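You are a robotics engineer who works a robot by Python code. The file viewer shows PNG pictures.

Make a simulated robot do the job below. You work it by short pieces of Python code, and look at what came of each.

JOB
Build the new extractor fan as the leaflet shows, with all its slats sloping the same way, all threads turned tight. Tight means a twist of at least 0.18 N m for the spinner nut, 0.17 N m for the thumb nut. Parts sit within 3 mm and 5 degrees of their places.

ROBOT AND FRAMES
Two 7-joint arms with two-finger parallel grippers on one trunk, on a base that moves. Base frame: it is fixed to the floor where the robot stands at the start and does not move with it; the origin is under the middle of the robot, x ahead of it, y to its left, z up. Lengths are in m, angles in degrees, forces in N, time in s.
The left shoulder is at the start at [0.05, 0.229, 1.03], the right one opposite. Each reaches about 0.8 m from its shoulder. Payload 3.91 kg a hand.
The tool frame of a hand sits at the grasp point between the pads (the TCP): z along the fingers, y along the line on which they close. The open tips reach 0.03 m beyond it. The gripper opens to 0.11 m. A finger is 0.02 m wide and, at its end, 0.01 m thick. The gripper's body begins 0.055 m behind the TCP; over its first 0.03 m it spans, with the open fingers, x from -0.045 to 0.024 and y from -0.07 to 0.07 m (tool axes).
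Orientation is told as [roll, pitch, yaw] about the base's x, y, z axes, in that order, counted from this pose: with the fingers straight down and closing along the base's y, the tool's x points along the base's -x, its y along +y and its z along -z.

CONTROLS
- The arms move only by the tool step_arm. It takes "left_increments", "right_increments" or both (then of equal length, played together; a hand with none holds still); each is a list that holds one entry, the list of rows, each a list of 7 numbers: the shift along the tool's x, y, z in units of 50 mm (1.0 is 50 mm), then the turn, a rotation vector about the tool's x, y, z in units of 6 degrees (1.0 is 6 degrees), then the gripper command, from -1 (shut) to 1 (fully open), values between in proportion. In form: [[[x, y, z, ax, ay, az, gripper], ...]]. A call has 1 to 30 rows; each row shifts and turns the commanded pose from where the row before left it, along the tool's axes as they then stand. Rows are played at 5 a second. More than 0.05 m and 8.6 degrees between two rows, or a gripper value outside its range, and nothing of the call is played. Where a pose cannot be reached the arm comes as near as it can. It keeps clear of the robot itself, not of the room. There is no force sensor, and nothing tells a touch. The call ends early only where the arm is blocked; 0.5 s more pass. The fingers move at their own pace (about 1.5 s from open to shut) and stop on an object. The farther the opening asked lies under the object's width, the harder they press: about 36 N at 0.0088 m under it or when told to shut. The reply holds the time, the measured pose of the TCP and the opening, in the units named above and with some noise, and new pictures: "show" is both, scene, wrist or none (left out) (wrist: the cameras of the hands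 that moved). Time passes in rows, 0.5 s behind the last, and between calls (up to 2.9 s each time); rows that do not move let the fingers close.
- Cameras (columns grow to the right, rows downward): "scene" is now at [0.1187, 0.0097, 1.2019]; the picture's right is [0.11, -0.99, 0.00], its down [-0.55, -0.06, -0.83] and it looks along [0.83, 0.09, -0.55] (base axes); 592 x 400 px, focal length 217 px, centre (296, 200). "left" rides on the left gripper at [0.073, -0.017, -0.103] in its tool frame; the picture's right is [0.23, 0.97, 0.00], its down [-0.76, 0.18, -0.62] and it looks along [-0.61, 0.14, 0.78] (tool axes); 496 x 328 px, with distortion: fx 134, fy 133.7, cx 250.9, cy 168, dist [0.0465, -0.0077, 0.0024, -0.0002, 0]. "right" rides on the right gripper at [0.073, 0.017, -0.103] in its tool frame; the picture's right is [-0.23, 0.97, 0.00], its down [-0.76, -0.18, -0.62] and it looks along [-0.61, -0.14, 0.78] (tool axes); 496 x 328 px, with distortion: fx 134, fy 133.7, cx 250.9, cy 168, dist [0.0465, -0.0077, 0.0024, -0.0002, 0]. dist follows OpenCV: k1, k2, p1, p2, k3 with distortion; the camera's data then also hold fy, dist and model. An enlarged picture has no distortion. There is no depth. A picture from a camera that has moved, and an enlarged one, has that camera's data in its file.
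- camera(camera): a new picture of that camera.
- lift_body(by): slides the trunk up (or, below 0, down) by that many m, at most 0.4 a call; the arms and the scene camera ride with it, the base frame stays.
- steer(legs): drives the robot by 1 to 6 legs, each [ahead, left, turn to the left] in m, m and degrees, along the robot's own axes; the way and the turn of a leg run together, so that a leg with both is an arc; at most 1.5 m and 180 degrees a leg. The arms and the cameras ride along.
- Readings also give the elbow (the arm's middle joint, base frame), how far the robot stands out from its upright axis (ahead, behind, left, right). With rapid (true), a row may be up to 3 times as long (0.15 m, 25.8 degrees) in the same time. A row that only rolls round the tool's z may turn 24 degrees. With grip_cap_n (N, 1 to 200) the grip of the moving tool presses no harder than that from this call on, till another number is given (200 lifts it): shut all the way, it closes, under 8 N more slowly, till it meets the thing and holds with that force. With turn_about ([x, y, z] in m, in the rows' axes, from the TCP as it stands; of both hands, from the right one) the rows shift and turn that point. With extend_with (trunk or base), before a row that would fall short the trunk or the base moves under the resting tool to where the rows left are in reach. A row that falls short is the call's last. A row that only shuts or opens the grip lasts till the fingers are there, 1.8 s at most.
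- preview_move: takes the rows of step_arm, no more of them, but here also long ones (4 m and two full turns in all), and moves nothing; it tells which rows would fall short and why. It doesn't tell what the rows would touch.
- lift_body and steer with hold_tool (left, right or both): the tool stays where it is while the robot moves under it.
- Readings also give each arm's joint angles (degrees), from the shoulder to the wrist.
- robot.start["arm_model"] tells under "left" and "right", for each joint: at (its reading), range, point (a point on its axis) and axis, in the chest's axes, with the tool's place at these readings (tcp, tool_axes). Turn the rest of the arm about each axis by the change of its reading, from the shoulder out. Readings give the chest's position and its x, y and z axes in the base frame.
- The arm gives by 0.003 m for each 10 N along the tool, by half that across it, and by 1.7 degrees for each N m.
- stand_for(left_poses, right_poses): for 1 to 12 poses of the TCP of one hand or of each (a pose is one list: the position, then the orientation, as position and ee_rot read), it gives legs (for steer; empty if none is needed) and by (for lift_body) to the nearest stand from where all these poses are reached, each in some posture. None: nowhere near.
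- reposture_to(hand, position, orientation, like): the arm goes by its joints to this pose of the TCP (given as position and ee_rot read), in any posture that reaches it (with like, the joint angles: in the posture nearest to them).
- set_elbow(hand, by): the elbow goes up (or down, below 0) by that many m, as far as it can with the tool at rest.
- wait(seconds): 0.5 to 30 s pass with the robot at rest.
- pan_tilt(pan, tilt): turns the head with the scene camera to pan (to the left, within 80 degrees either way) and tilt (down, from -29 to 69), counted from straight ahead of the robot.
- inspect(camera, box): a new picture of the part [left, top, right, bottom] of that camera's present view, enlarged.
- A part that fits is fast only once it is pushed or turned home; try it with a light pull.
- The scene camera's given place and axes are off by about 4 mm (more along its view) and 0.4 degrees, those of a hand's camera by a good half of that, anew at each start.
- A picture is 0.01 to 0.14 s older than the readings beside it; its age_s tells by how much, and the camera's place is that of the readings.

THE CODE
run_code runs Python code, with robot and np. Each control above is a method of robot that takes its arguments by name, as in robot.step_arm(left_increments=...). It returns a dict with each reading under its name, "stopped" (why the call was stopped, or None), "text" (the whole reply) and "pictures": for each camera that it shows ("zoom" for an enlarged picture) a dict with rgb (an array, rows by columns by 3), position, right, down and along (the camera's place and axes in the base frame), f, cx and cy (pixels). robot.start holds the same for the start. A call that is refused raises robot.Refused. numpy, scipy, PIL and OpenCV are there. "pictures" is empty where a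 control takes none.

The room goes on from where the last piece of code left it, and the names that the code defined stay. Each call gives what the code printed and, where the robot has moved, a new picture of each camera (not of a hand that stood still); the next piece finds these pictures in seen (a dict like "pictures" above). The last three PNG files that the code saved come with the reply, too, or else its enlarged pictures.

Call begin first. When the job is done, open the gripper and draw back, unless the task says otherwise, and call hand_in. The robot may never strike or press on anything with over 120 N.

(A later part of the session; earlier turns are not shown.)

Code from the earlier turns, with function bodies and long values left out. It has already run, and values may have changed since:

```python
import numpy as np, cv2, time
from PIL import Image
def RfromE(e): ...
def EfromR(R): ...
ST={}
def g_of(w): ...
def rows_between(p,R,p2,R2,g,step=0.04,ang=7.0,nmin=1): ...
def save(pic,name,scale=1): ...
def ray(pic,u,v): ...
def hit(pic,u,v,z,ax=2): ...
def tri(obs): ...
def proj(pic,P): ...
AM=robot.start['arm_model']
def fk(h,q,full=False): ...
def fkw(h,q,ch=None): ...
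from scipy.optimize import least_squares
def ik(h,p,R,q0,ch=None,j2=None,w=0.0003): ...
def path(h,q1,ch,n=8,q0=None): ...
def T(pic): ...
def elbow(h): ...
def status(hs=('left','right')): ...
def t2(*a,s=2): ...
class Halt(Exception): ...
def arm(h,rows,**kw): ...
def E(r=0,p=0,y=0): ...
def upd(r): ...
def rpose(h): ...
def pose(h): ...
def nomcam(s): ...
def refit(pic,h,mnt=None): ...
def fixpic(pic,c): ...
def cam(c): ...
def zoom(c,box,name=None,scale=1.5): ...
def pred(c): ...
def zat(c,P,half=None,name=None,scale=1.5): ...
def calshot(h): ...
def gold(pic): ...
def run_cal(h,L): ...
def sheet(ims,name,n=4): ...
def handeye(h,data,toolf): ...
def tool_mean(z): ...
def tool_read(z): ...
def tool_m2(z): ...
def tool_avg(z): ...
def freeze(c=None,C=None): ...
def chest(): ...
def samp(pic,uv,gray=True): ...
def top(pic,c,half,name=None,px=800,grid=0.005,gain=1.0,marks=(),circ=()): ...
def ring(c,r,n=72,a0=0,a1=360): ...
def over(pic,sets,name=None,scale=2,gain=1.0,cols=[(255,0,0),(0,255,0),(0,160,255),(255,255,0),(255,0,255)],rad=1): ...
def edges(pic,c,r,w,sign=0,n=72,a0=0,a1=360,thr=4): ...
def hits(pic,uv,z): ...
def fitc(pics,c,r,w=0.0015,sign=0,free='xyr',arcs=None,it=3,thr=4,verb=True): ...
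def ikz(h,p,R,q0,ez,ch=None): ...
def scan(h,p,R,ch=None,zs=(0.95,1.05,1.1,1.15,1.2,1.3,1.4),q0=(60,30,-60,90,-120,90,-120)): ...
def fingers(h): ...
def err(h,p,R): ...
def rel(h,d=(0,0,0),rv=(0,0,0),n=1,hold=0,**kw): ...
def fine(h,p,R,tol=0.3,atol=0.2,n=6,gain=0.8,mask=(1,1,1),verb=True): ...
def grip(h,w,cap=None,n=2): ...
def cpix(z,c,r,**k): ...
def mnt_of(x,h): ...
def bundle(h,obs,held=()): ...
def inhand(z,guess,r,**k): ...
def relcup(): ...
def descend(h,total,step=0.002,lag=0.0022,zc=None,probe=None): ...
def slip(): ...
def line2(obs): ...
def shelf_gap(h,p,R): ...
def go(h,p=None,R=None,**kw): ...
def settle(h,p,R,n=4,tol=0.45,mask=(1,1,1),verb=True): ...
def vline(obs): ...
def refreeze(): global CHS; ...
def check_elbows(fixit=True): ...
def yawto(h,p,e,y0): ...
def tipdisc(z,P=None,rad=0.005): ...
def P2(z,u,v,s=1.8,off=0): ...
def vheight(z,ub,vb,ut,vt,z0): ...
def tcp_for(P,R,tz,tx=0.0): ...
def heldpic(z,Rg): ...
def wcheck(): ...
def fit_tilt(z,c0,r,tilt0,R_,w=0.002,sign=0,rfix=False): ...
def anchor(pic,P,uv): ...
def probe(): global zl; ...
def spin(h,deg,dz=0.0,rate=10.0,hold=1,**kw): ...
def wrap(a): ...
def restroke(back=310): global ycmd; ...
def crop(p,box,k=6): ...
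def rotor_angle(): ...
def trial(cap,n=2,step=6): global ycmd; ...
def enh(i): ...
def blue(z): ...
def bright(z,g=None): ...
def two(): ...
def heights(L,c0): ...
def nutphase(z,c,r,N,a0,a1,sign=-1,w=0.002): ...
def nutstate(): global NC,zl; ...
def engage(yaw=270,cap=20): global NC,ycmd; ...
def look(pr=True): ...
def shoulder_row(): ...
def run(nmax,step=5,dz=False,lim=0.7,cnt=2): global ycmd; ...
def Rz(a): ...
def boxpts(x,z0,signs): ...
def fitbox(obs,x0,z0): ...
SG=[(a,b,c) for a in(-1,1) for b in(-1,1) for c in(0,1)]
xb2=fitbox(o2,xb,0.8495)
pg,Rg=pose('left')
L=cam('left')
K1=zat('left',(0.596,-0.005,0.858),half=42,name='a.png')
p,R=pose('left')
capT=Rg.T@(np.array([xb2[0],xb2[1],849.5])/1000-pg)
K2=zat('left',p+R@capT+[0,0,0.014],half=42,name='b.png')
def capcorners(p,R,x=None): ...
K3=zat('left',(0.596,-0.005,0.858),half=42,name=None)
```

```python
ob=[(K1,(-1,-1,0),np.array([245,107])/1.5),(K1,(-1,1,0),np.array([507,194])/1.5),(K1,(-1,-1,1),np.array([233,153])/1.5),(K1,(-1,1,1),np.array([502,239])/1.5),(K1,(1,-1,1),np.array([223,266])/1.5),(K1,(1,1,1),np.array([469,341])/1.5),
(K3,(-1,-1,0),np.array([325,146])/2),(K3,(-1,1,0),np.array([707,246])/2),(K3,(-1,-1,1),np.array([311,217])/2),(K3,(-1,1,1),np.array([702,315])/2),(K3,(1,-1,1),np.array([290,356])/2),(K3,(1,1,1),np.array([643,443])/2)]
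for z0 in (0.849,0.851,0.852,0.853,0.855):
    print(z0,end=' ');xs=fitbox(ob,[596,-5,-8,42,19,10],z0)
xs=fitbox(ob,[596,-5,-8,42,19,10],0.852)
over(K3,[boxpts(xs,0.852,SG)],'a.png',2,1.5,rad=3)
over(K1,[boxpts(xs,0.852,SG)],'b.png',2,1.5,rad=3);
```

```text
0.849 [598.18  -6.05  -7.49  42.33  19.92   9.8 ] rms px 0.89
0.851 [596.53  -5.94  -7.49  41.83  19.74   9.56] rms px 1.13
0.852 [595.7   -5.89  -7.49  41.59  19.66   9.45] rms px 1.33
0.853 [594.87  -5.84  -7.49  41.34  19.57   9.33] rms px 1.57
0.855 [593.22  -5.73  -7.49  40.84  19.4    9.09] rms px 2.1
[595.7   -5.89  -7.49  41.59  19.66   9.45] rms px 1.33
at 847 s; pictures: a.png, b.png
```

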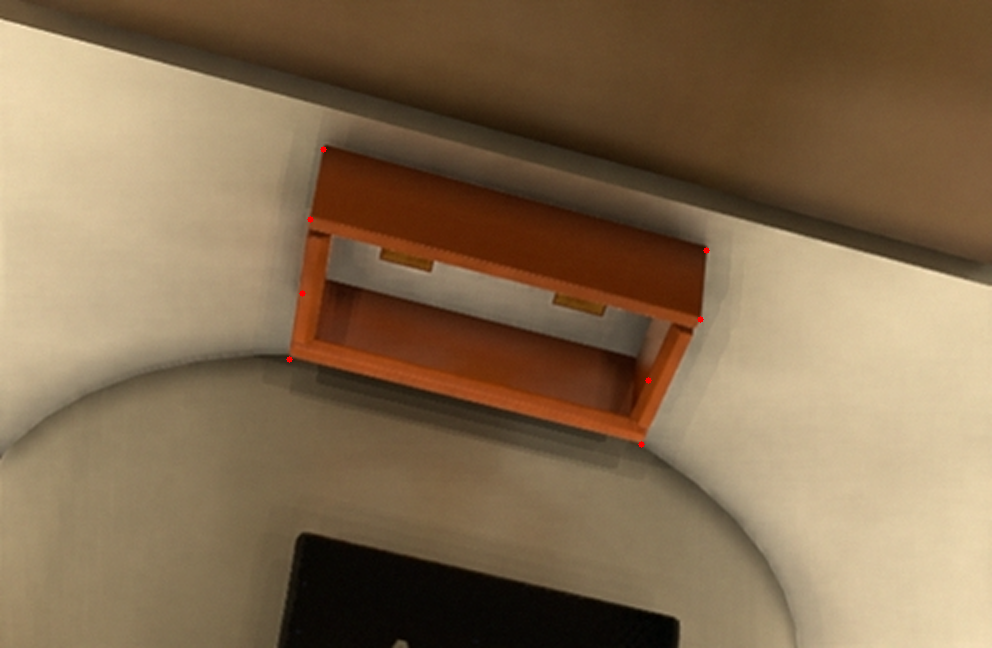

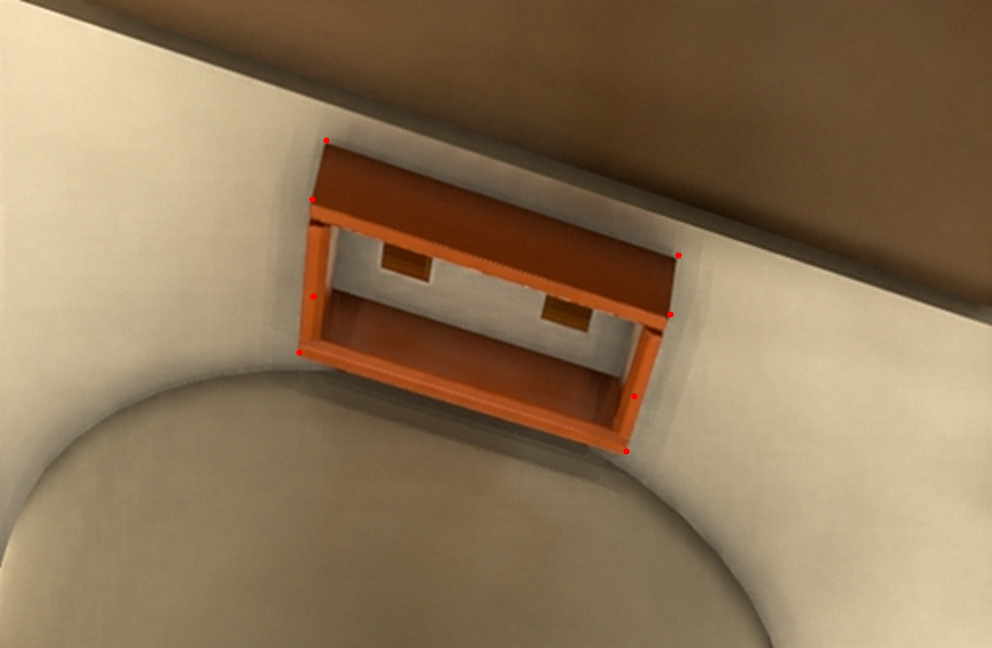

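```python
capT2=capT+[0,0.0004,0]
dy=-7.5-xb2[2]
Rc=Rz(dy)@Rg; print(EfromR(Rc))
Pc=np.array([0.5965,-0.006,0.868])
pc=Pc-Rc@capT2; print(pc)
go('left',pc+[-0.005,0,0.004],Rc,step=0.015); go('left',pc,Rc,step=0.01); settle('left',pc,Rc)
go('right',(0.60,-0.20,0.97),E(0,-33,3)); status()
K4=zat('left',(0.596,-0.005,0.868),half=42); save(K4,'a.png',2)
K5=zat('right',(0.596,-0.005,0.868),half=55); save(K5,'b.png',2)
```

```text
[  0.1386 -33.1845  -7.4403]
[ 0.5869 -0.0047  0.9109]
settle 3 [ 1.4  -0.4   0.07] [-0.33 -0.17  0.29]
left [ 0.5862 -0.0052  0.9112] [  0.5 -33.1  -7.9] open 0.0352 J [88.3, -2.9, -114.4, 100.4, -130.6, 74.5, -71.2] el [0.535 0.277 1.19 ]
right [ 0.5991 -0.1998  0.9681] [ -0.1 -33.2   3. ] open 0.0303 J [6.5, 18.9, 4.2, 131.7, -159.1, 103.9, -172.3] el [ 0.28  -0.249  0.919]
chest [0.1767 0.0814 1.2098] hd 8.6 out [0.447, 0.295, 0.295, 0.39] t 853.7
at 854 s; pictures: scene, right, left, a.png, b.png
```

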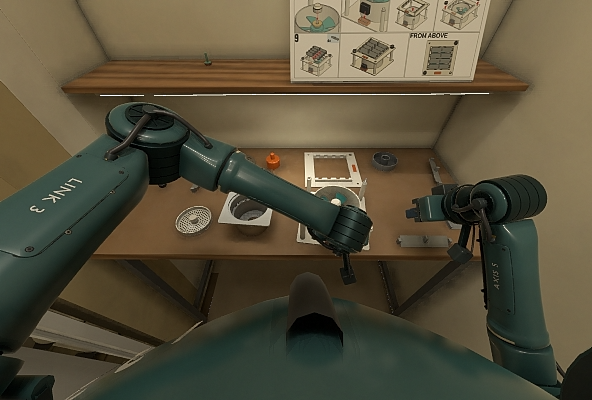

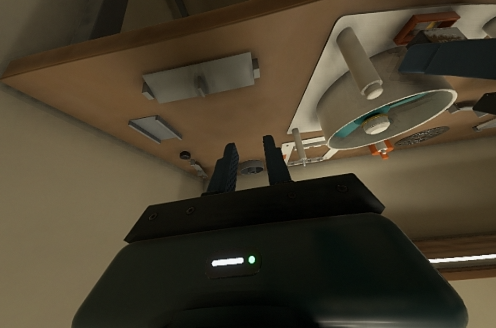

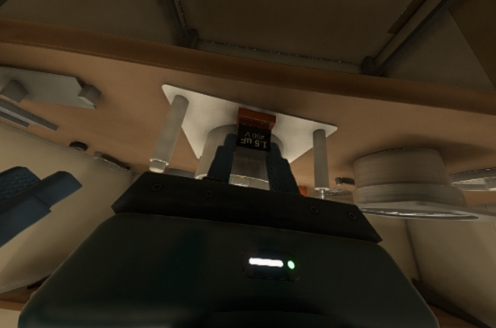

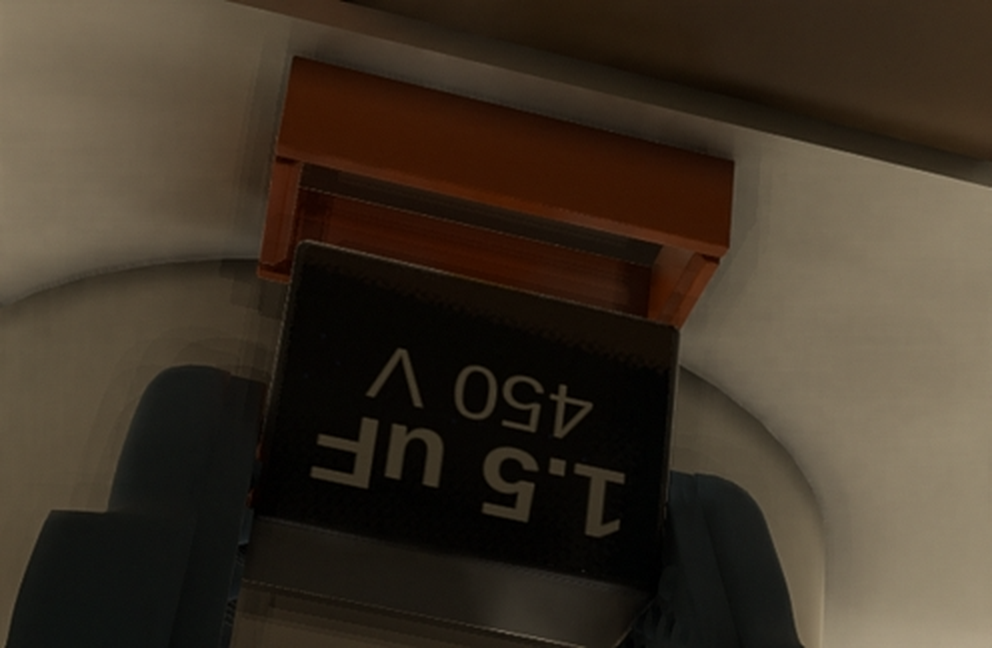

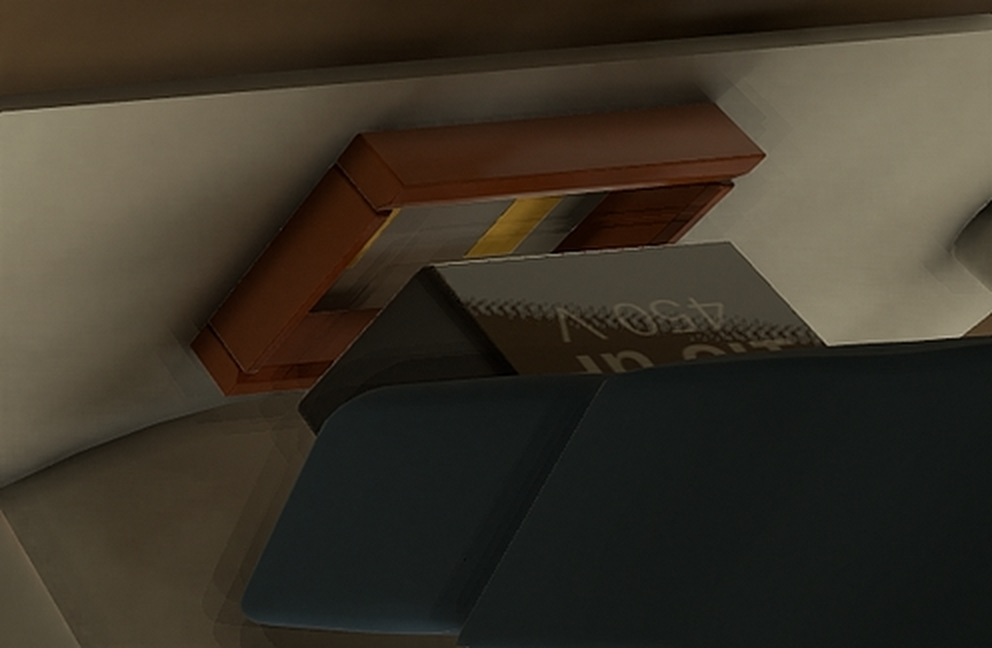

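```python
so=[(0,(-1,-1,0),(294,56)),(0,(-1,1,0),(734,160)),(0,(-1,-1,1),(277,143)),(0,(-1,1,1),(730,247)),(0,(1,-1,1),(256,274)),
(1,(-1,-1,0),(359,134)),(1,(-1,1,0),(709,101)),(1,(-1,-1,1),(403,185)),(1,(-1,1,1),(765,155)),(1,(1,-1,0),(191,344)),(1,(1,-1,1),(227,395))]
co=[(0,(-1,-1,0),(300,239)),(0,(-1,1,0),(680,324)),(0,(-1,-1,1),(254,515)),(0,(1,-1,1),(243,580)),
(1,(-1,-1,0),(427,266)),(1,(-1,1,0),(731,241)),(1,(1,-1,0),(298,408))]
def shifted(pic,d):
    q=dict(pic);q['position']=pic['position']+np.array(d)/1000;return q
def res(x):
    pics=[K4,shifted(K5,x[14:17])];o=[]
    for i,s,uv in so: o+=list(proj(pics[i],boxpts(x[:6],x[6]/1000,[s]))[0]-np.array(uv)/2)
    for i,s,uv in co: o+=list(proj(pics[i],boxpts(x[7:13],x[13]/1000,[s]))[0]-np.array(uv)/2)
    o+=list(x[14:17]/3)+[(x[6]-851)/1.5]
    return o
s=least_squares(res,[596,-6,-7.5,42,20,10,851,596,-6,-7.5,36,14,28,868,0,0,0])
print(s.x[:7].round(2),s.x[7:14].round(2),s.x[14:].round(2),np.round(s.fun,1))
sd=np.sqrt(np.diag(np.linalg.inv(s.jac.T@s.jac)));print(sd.round(2))
print('rel',(s.x[7:10]-s.x[:3]).round(2),s.x[13]-s.x[6])
p,R=K4['tool'];print(p+R@capT2)
```

```text
[595.86  -6.68  -7.48  41.57  19.56   9.77 851.55] [596.63  -6.42  -7.47  35.25  13.59  27.31 868.04] [ 1.57 -1.59 -1.26] [-0.2 -1.1 -0.1 -0.2  0.2 -0.5 -0.9 -0.3  0.9  0.9 -0.3 -0.5  1.8  1.4 -0.2  0.7 -0.2  0.4  0.  -0.4 -0.3 -0.3  0.6  0.9  0.2  0.6  0.1 -0.9 -0.8  0.9 -0.4
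 -0.2 -0.5 -0.9  0.1 -0.4  0.5 -0.5 -0.4  0.4]
[1.37 0.09 0.16 0.46 0.25 0.18 1.15 1.38 0.11 0.27 0.42 0.23 0.36 0.98 0.59 1.97 0.89]
rel [0.77 0.26 0.01] 16.490955145387602
[ 0.5958 -0.0064  0.8683]
at 854 s; pictures: none, as the robot has not moved
```

```python
pt=pose('left')[0]+[-0.0007,-0.00025,0]; print(pt)
rel('left',[-0.0013,-0.0001,-0.002],hold=2); print(pose('left')[0],EfromR(pose('left')[1]))
zc=descend('left',0.0075,step=0.0015,lag=0.002,zc=0.9092)
K6=zat('left',(0.596,-0.005,0.864),half=42); save(K6,'a.png',2)
K7=zat('right',(0.596,-0.005,0.864),half=55); save(K7,'b.png',2)
```

```text
[ 0.5855 -0.0055  0.9112]
[ 0.5837 -0.0052  0.9088] [  0.4177 -32.9717  -7.9068]
cmd 907.7 [583.4  -5.2 907.3] [  0.5 -33.   -8. ] lag -0.4 0.0352 
cmd 906.2 [585.1  -6.2 905.8] [  0.5 -33.   -8. ] lag -0.4 0.0352 
cmd 904.7 [584.3  -5.8 904.2] [  0.5 -33.1  -7.9] lag -0.5 0.0352 
cmd 903.2 [583.9  -5.6 902.2] [  0.4 -33.4  -7.8] lag -1.0 0.0352 
cmd 901.7 [584.3  -5.2 901.3] [  0.5 -33.4  -7.8] lag -0.4 0.0352
at 857 s; pictures: scene, left, a.png, b.png
```

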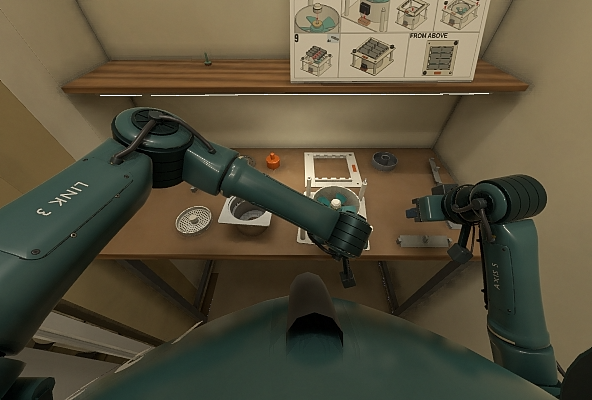

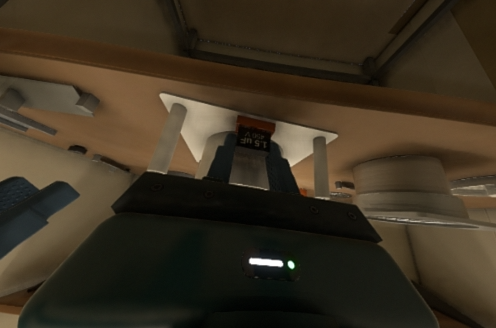

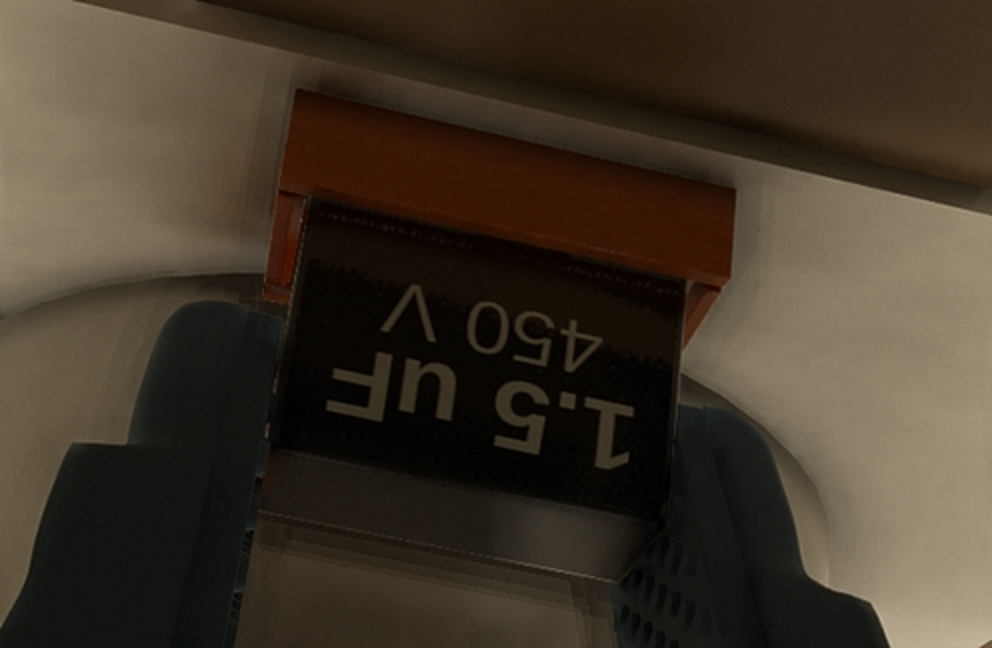

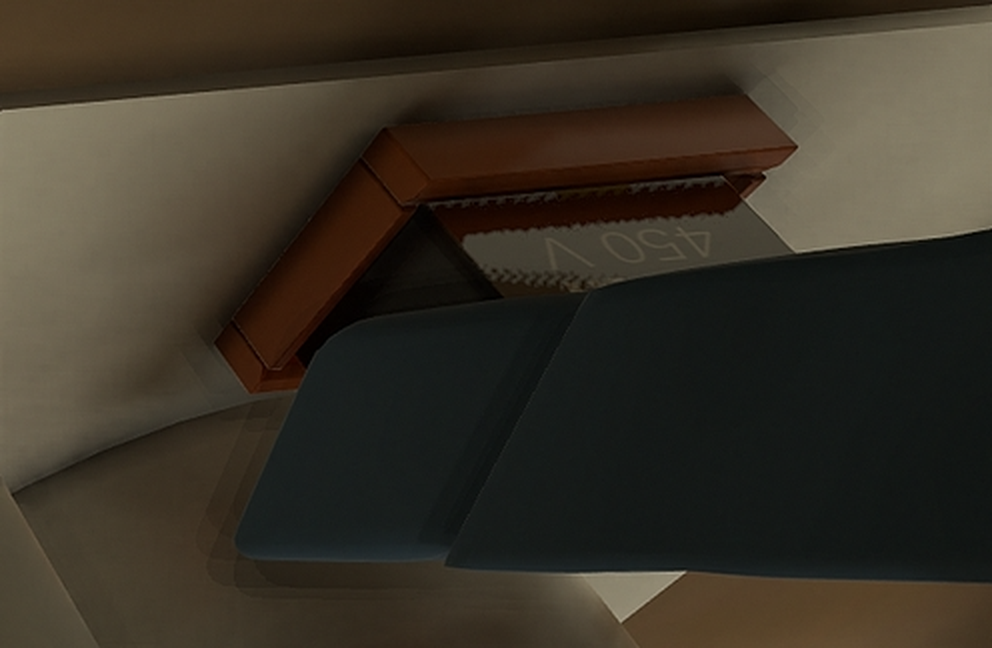

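```python
rel('left',[0.0008,0,0],hold=0)
zc=descend('left',0.0135,step=0.0015,lag=0.0035,zc=zc)
K6=zat('left',(0.596,-0.005,0.864),half=42); save(K6,'a.png',2)
K7=zat('right',(0.596,-0.005,0.864),half=55); save(K7,'b.png',2)
```

```text
cmd 900.2 [584.3  -5.2 900.9] [  0.3 -33.4  -7.8] lag 0.7 0.0352 
cmd 898.7 [584.9  -5.4 900.9] [  0.3 -33.4  -7.9] lag 2.2 0.0352 
cmd 897.2 [584.8  -5.1 899.7] [  0.3 -33.3  -7.8] lag 2.5 0.0352 
cmd 895.7 [585.1  -5.3 899.9] [  0.3 -33.4  -7.9] lag 4.2 0.0352
at 860 s; pictures: scene, a.png, b.png
```

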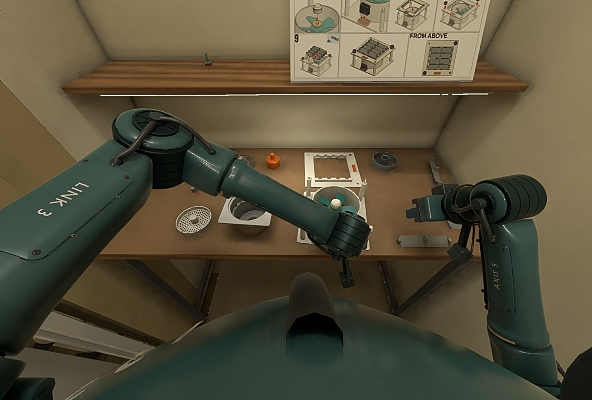

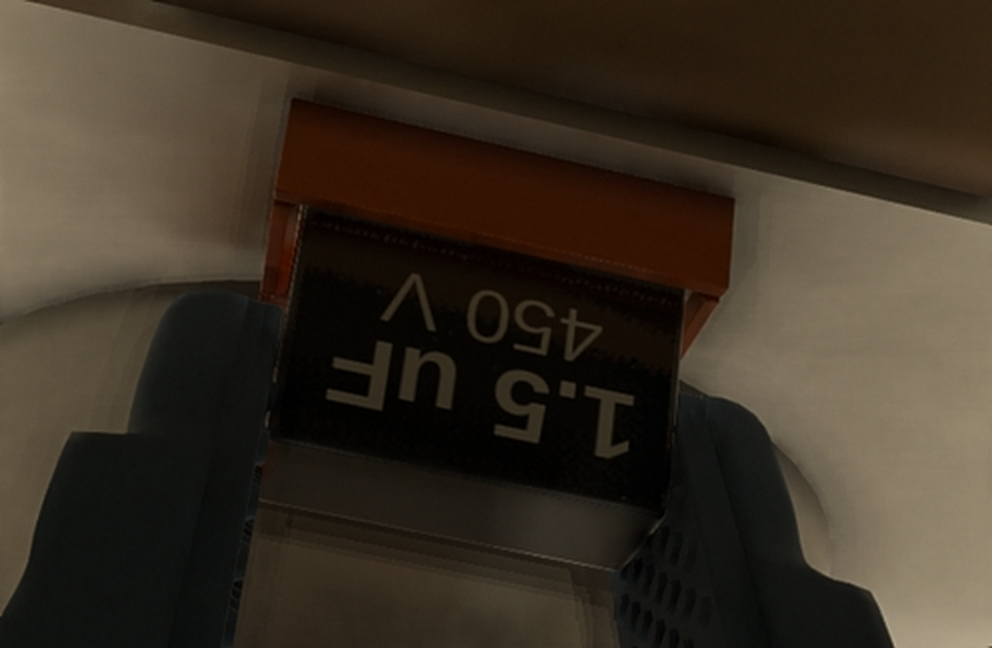

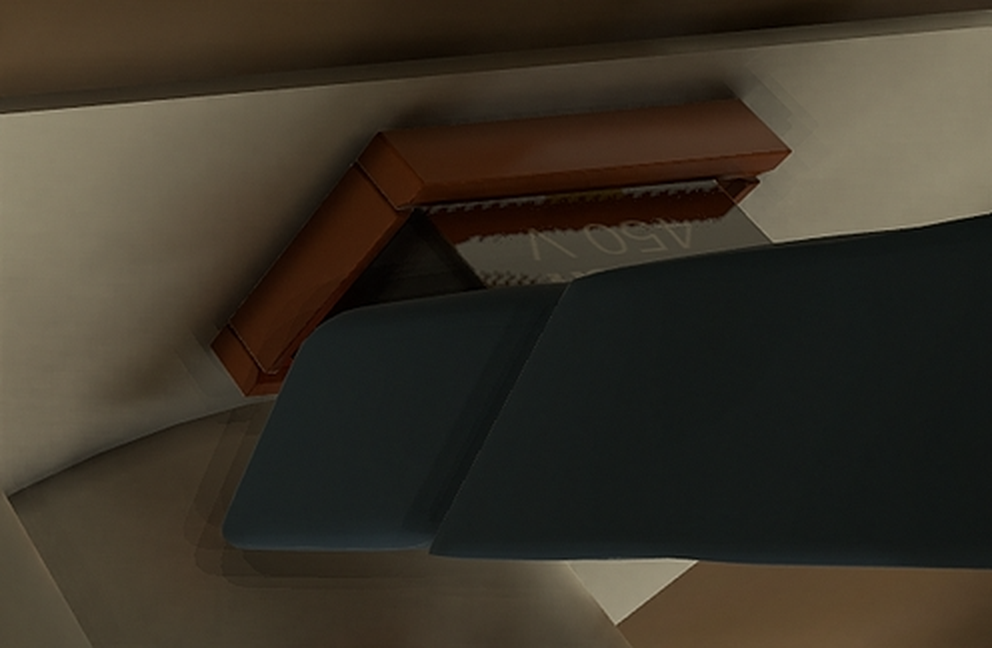

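```python
zc=descend('left',0.006,step=0.0015,lag=0.0075,zc=zc)
K6=zat('left',(0.596,-0.005,0.864),half=42); save(K6,'a.png',2)
K7=zat('right',(0.596,-0.005,0.864),half=55); save(K7,'b.png',2)
```

```text
cmd 894.2 [584.3  -5.2 897. ] [  0.2 -33.4  -7.7] lag 2.8 0.0352 
cmd 892.7 [585.2  -5.1 895.4] [  0.2 -33.4  -7.8] lag 2.7 0.0352 
cmd 891.2 [584.3  -5.9 894. ] [  0.1 -33.3  -7.8] lag 2.8 0.0352 
cmd 889.7 [584.5  -5.5 893.7] [  0.1 -33.4  -7.8] lag 4.0 0.0352
at 862 s; pictures: scene, left, a.png, b.png
```

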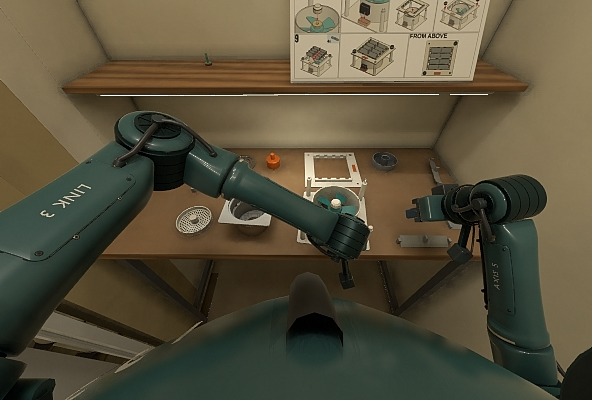

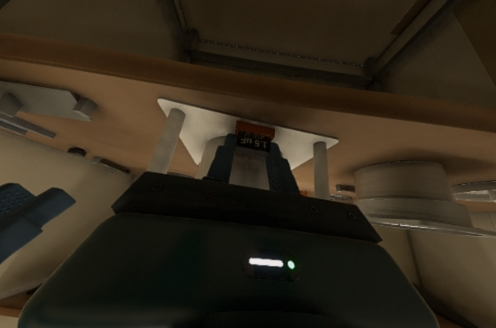

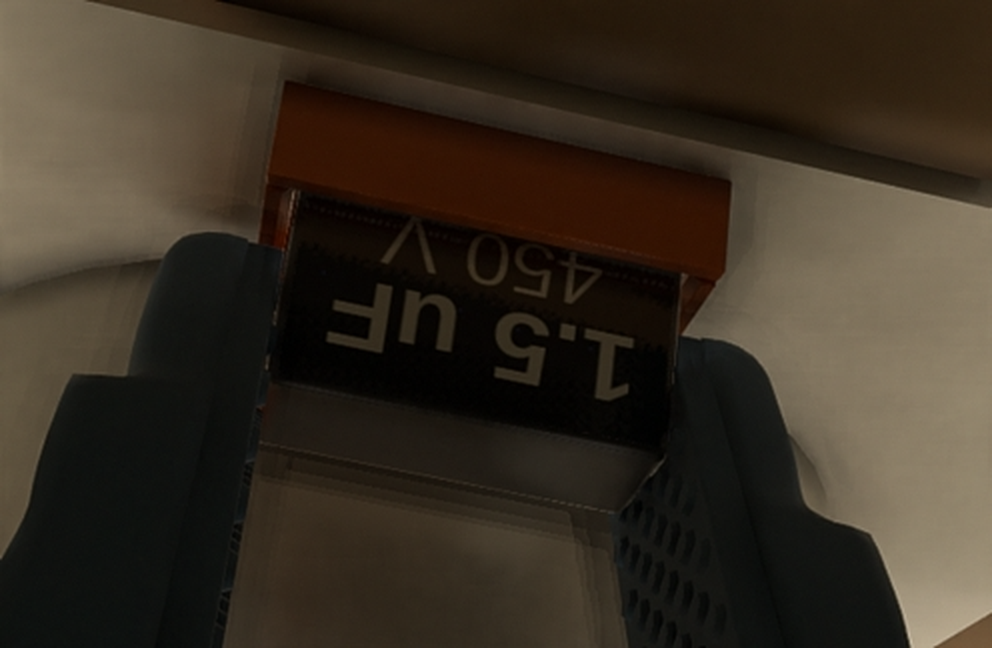

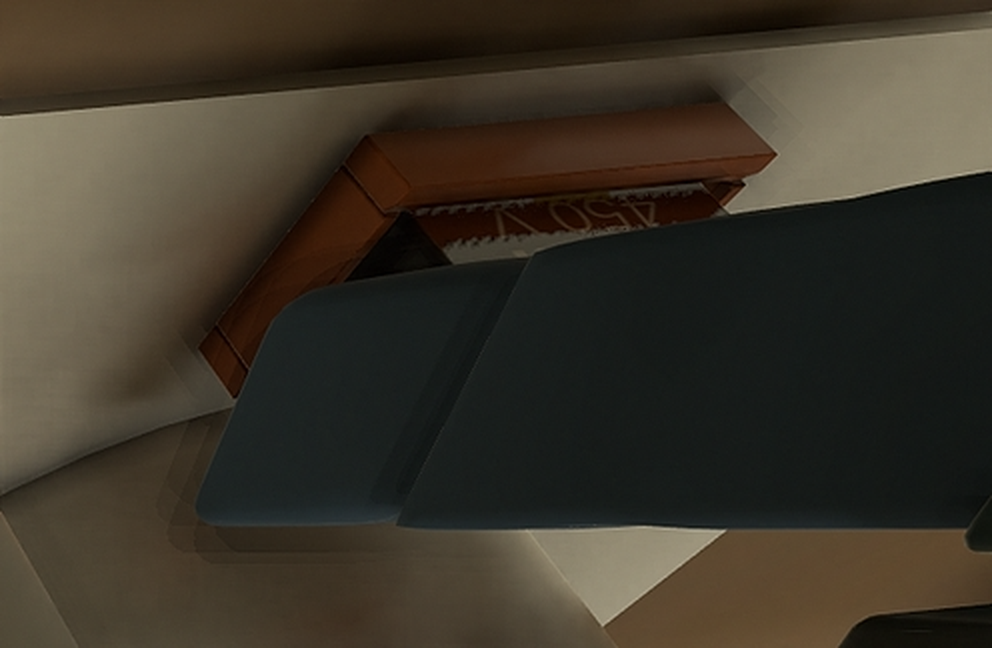

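```python
zc=descend('left',0.003,step=0.0015,lag=0.0075,zc=zc)
for i in range(6):
    rel('left',[0,0,0.0015],hold=1); zc+=0.0015; p,R=pose('left'); print('cmd %.1f'%(zc*1000),(p*1000).round(1),'lag %.1f'%((p[2]-zc)*1000))
K8=zat('left',(0.596,-0.005,0.864),half=42); save(K8,'a.png',2)
K9=zat('right',(0.596,-0.005,0.864),half=55); save(K9,'b.png',2)
```

```text
cmd 888.2 [584.8  -5.7 893.8] [  0.1 -33.5  -7.8] lag 5.6 0.0352 
cmd 886.7 [584.3  -5.8 894.4] [  0.2 -33.6  -7.9] lag 7.7 0.0352 
cmd 888.2 [584.8  -5.8 894.8] lag 6.6
cmd 889.7 [584.4  -6.  895. ] lag 5.3
cmd 891.2 [585.1  -5.7 893.9] lag 2.7
cmd 892.7 [584.6  -5.3 894. ] lag 1.3
cmd 894.2 [584.5  -5.2 894.5] lag 0.3
cmd 895.7 [584.7  -4.5 895. ] lag -0.7
at 866 s; pictures: scene, a.png, b.png
```

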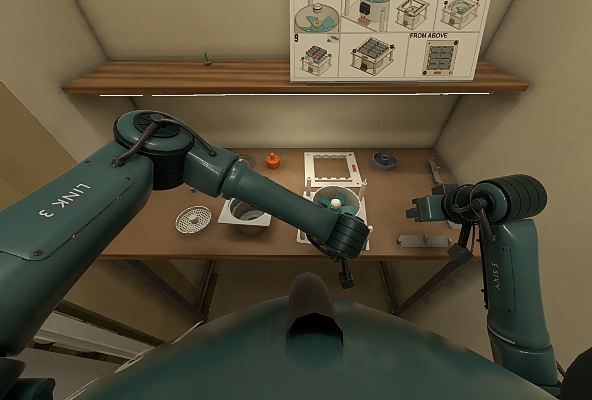

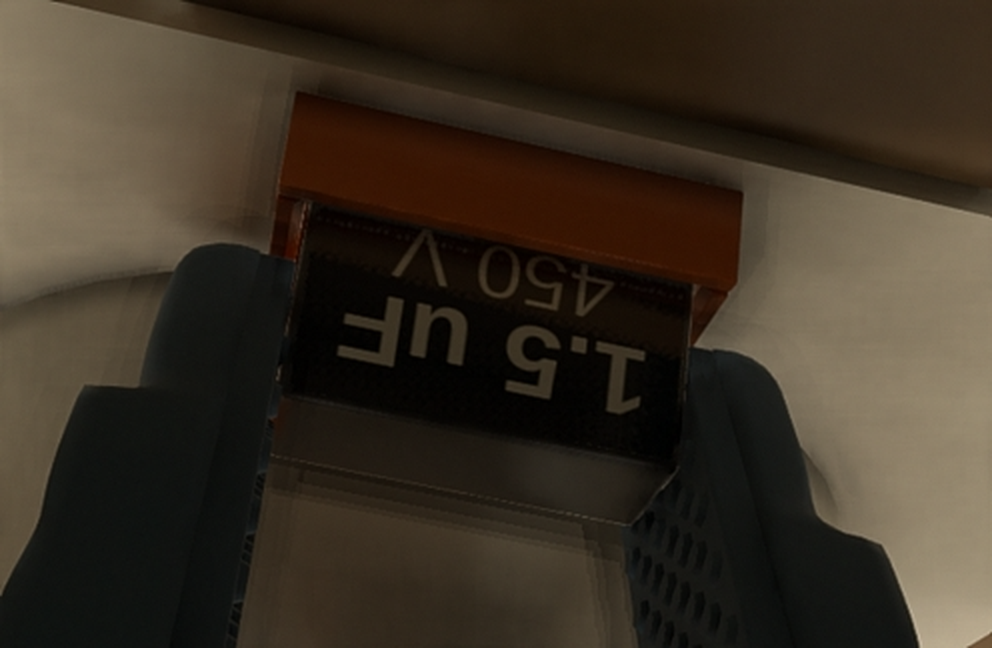

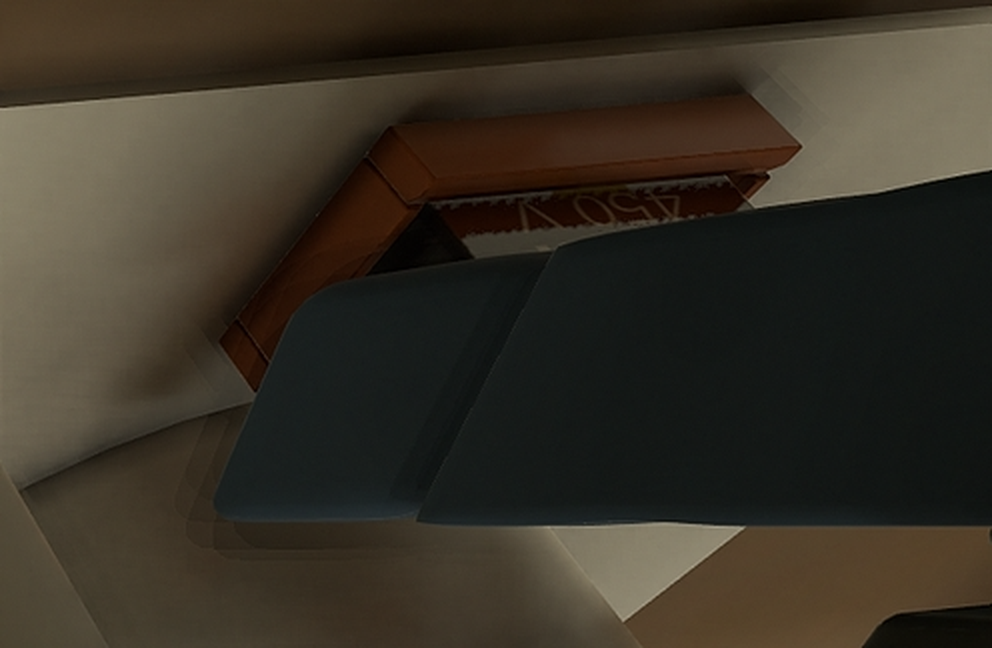

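```python
rel('left',[0,0,0.002],hold=2); zc+=0.002; p,R=pose('left'); print('cmd %.1f'%(zc*1000),(p*1000).round(1))
K9=zat('right',(0.596,-0.005,0.864),half=55); save(K9,'a.png',2)
zc=descend('left',0.006,step=0.002,lag=0.0075,zc=zc)
rel('left',[0,0,0.0025],hold=1)
grip('left',0.046,n=4)
p,R=pose('left'); go('left',p-R[:,2]*0.03,R,step=0.01); go('left',p-R[:,2]*0.05+[0,0,0.01],R)
K10=zat('left',(0.596,-0.005,0.864),half=42); save(K10,'b.png',2)
K11=zat('right',(0.596,-0.005,0.864),half=55); save(K11,'c.png',2)
```

```text
cmd 897.7 [584.1  -5.  896.2]
cmd 895.7 [584.9  -4.3 895.1] [  0.4 -33.3  -7.7] lag -0.6 0.0352 
cmd 893.7 [585.1  -4.7 894.7] [  0.2 -33.5  -7.7] lag 1.0 0.0352 
cmd 891.7 [585.4  -4.9 894. ] [  0.4 -33.6  -7.8] lag 2.3 0.0352 
opening 0.0462
at 872 s; pictures: scene, left, a.png, b.png, c.png
```

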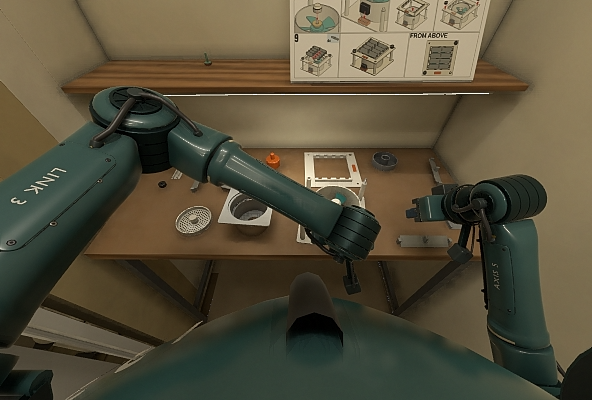

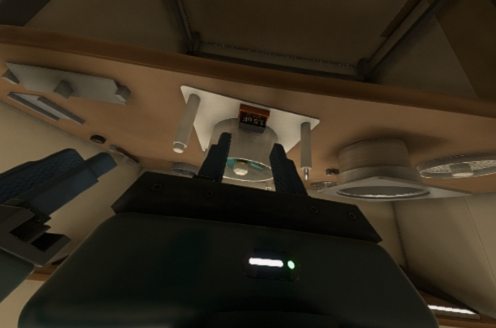

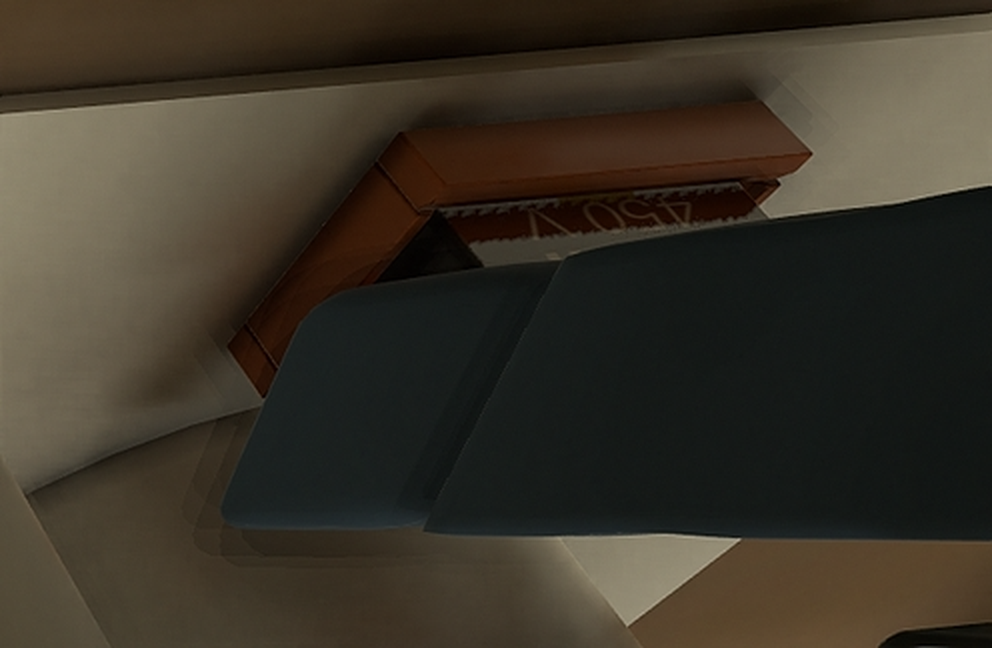

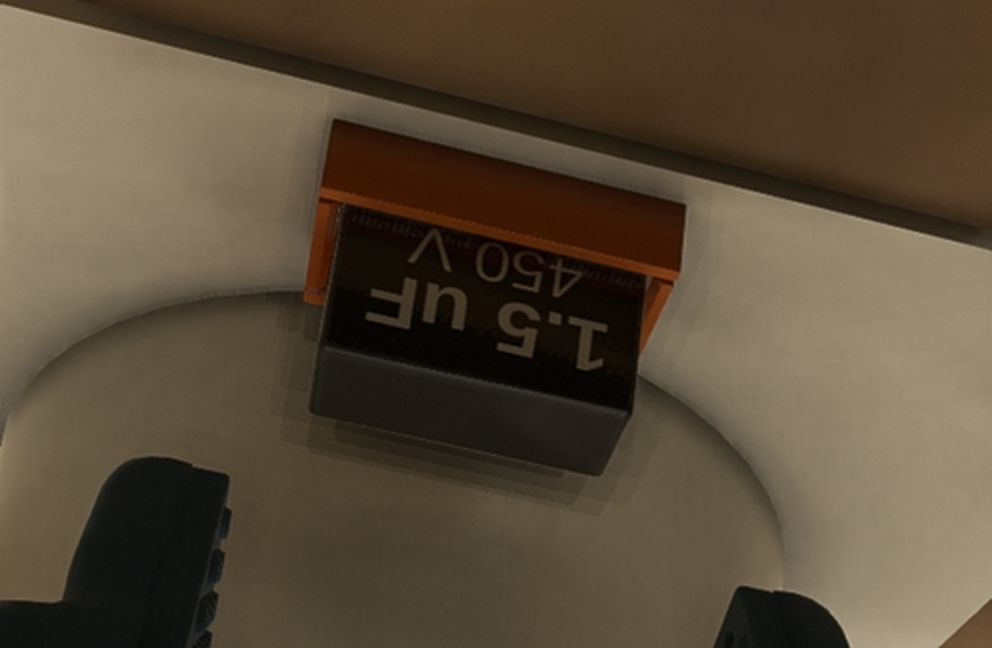

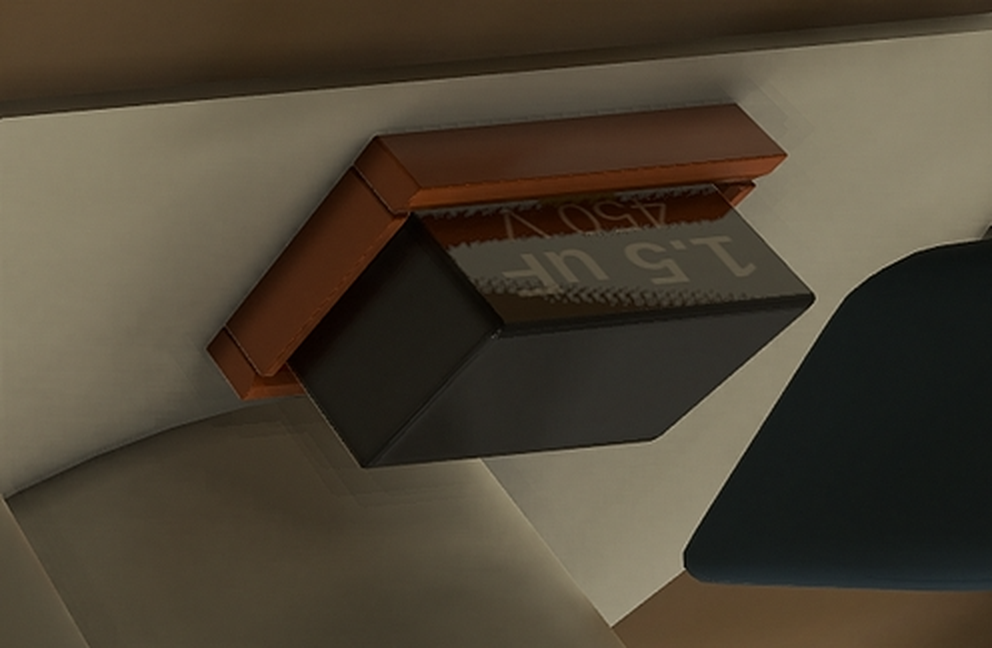

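```python
so=[(0,(-1,-1,0),(334,119)),(0,(-1,1,0),(686,205)),(0,(-1,-1,1),(321,186)),(0,(-1,1,1),(681,272)),(0,(1,-1,1),(304,301)),
(1,(-1,-1,0),(376,136)),(1,(-1,1,0),(735,103)),(1,(-1,-1,1),(419,187)),(1,(-1,1,1),(787,155)),(1,(1,-1,0),(206,349)),(1,(1,-1,1),(243,400))]
co=[(0,(-1,-1,1),(323,346)),(0,(-1,1,1),(634,412)),(0,(1,-1,1),(308,412)),(0,(1,1,1),(600,477)),
(1,(-1,-1,1),(501,332)),(1,(-1,1,1),(817,298)),(1,(1,-1,1),(364,468)),(1,(1,1,1),(654,439))]
def res(x):
    pics=[K10,shifted(K11,x[14:17])];o=[]
    for i,s,uv in so: o+=list(proj(pics[i],boxpts(x[:6],x[6]/1000,[s]))[0]-np.array(uv)/2)
    for i,s,uv in co: o+=list(proj(pics[i],boxpts(x[7:13],x[13]/1000,[s]))[0]-np.array(uv)/2)
    o+=list(x[14:17]/3)+[(x[6]-851)/1.5,(x[13]-x[6])*10]
    return o
s=least_squares(res,[596,-6,-7.5,42,20,10,851,596,-6,-7.5,36,14,28,851,0,0,0])
print(s.x[:7].round(2),s.x[7:14].round(2),s.x[14:].round(2),np.round(s.fun,1).std())
go('left',(0.53,0.10,1.02),E(0,-33,-8)); status()
S0=cam('scene')
z=zat('scene',(0.80,-0.03,0.87),half=60); save(z,'a.png',2)
```

```text
[594.53  -6.62  -7.25  41.43  19.6    9.56 851.26] [594.64  -6.63  -7.21  35.15  13.25  27.36 851.26] [ 1.47 -0.74 -2.16] 0.5135376619417101
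left [0.5322 0.1004 1.0242] [  0.2 -33.   -7.7] open 0.0462 J [103.0, 17.5, -106.0, 132.1, -120.6, 83.6, -68.5] el [0.521 0.389 1.272]
right [ 0.599  -0.1997  0.9673] [ -0.1 -33.1   3. ] open 0.0303 J [6.5, 19.0, 4.1, 131.7, -159.1, 103.9, -172.1] el [ 0.28  -0.249  0.921]
chest [0.1767 0.0814 1.2091] hd 8.7 out [0.447, 0.295, 0.371, 0.391] t 873.4
at 873 s; pictures: scene, left, a.png
```

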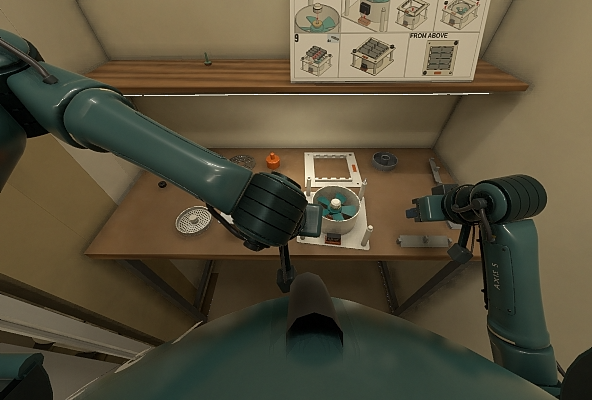

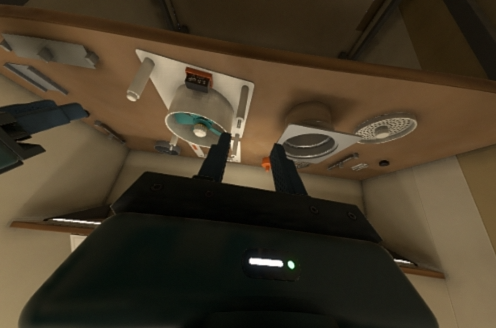

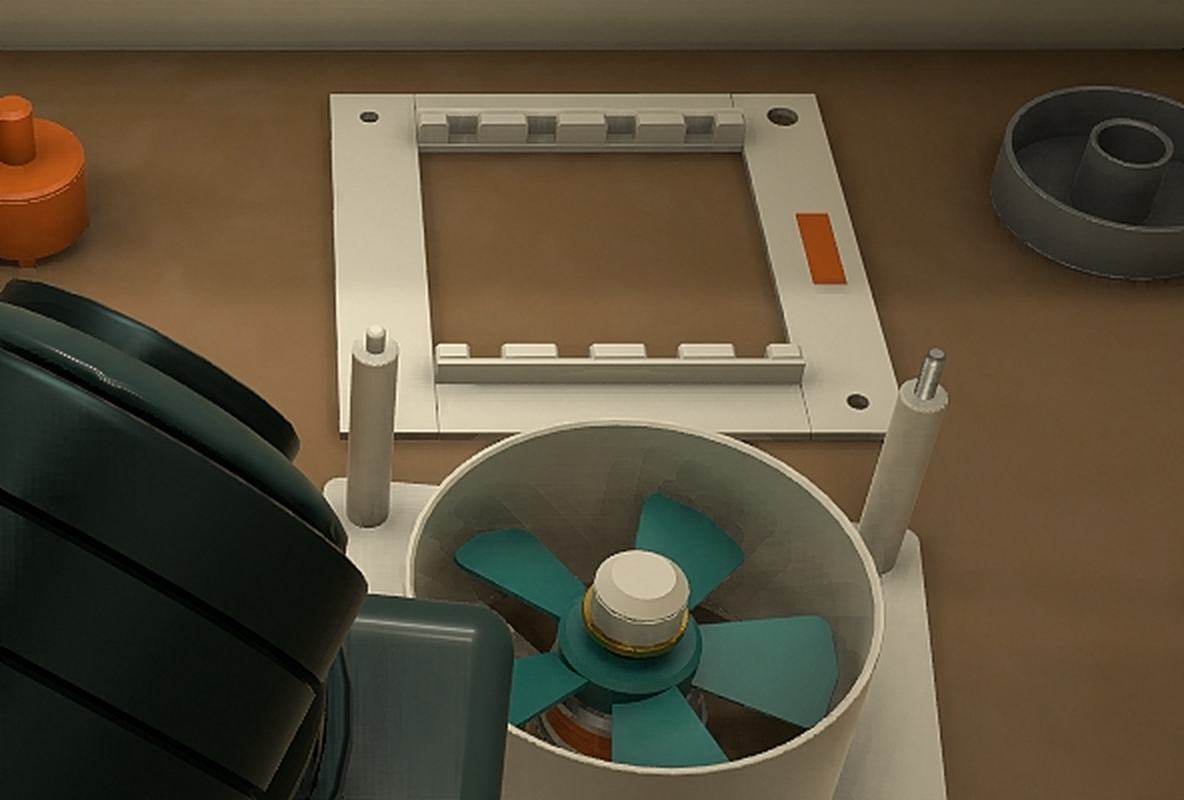

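```python
qL=ST['left_joint angles']
scan('left',(0.828,-0.034,0.884),E(0,0,90),zs=(1.0,1.05,1.1,1.15),q0=(85,10,-85,80,-87,95,0))
scan('left',(0.682,0.048,0.96),E(0,0,-7),zs=(1.05,1.1,1.15,1.2),q0=(85,10,-85,80,-87,95,-90))
ch2=(np.array([0.25,0.06,1.21]),chest()[1])
scan('left',(0.828,-0.034,0.884),E(0,0,90),ch=ch2,zs=(1.0,1.05,1.1,1.15),q0=(85,10,-85,80,-87,95,0))
print(AM['left']['range'])
print(fkw('left',qL)[2])
```

```text
left (0.828, -0.034, 0.884) [ 0.  0. 90.]
    [  74.  -23.  -90.   12. -101.   54.  -54.] err 26.3 23.1 el [0.494 0.172 1.134] wr [0.743 0.018 1.065]
    [  74.  -23.  -90.   12. -101.   54.  -54.] err 26.3 23.1 el [0.494 0.172 1.134] wr [0.743 0.018 1.065]
    [  74.  -23.  -90.   12. -101.   54.  -54.] err 26.3 23.1 el [0.494 0.172 1.134] wr [0.743 0.018 1.065]
    [  74.  -23.  -90.   12. -101.   54.  -54.] err 26.3 23.1 el [0.494 0.172 1.134] wr [0.743 0.018 1.065]
left (0.682, 0.048, 0.96) [ 0.  0. -7.]
    [  56.   -8.  -45.   67. -145.  113. -138.] err 0.0 0.0 el [0.487 0.254 1.05 ] wr [0.682 0.048 1.15 ]
    [  68.    0.  -66.   67. -120.  101. -128.] err 0.0 0.0 el [0.516 0.294 1.1  ] wr [0.682 0.048 1.15 ]
    [  79.    3.  -84.   67. -103.   91. -123.] err 0.0 0.0 el [0.531 0.308 1.15 ] wr [0.682 0.048 1.15 ]
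    [  89.    3. -100.   67.  -87.   80. -123.] err 0.0 0.0 el [0.536 0.306 1.2  ] wr [0.682 0.048 1.15 ]
left (0.828, -0.034, 0.884) [ 0.  0. 90.]
    [  75.  -23.  -90.   15. -100.   72.  -51.] err 5.7 5.9 el [0.568 0.151 1.138] wr [ 0.807 -0.019  1.074]
    [  75.  -23.  -90.   15. -100.   72.  -51.] err 5.7 5.9 el [0.568 0.151 1.138] wr [ 0.807 -0.019  1.074]
    [  75.  -23.  -90.   15. -100.   72.  -51.] err 5.7 5.9 el [0.568 0.151 1.138] wr [ 0.807 -0.019  1.074]
    [  75.  -23.  -90.   15. -100.   72.  -51.] err 5.7 5.9 el [0.568 0.151 1.138] wr [ 0.807 -0.019  1.074]
[[-66.0, 170.0], [-23.0, 147.0], [-147.0, 147.0], [2.0, 144.0], [-164.0, 164.0], [-115.0, 115.0], [-172.0, 172.0]]
[[0.2262 0.2461 1.2091]
 [0.226  0.3105 1.2091]
 [0.3123 0.3388 1.229 ]
 [0.5206 0.3863 1.2715]
 [0.504  0.2938 1.2436]
 [0.4295 0.1136 1.1835]
 [0.4592 0.1098 1.1374]]
at 873 s; pictures: none, as the robot has not moved
```

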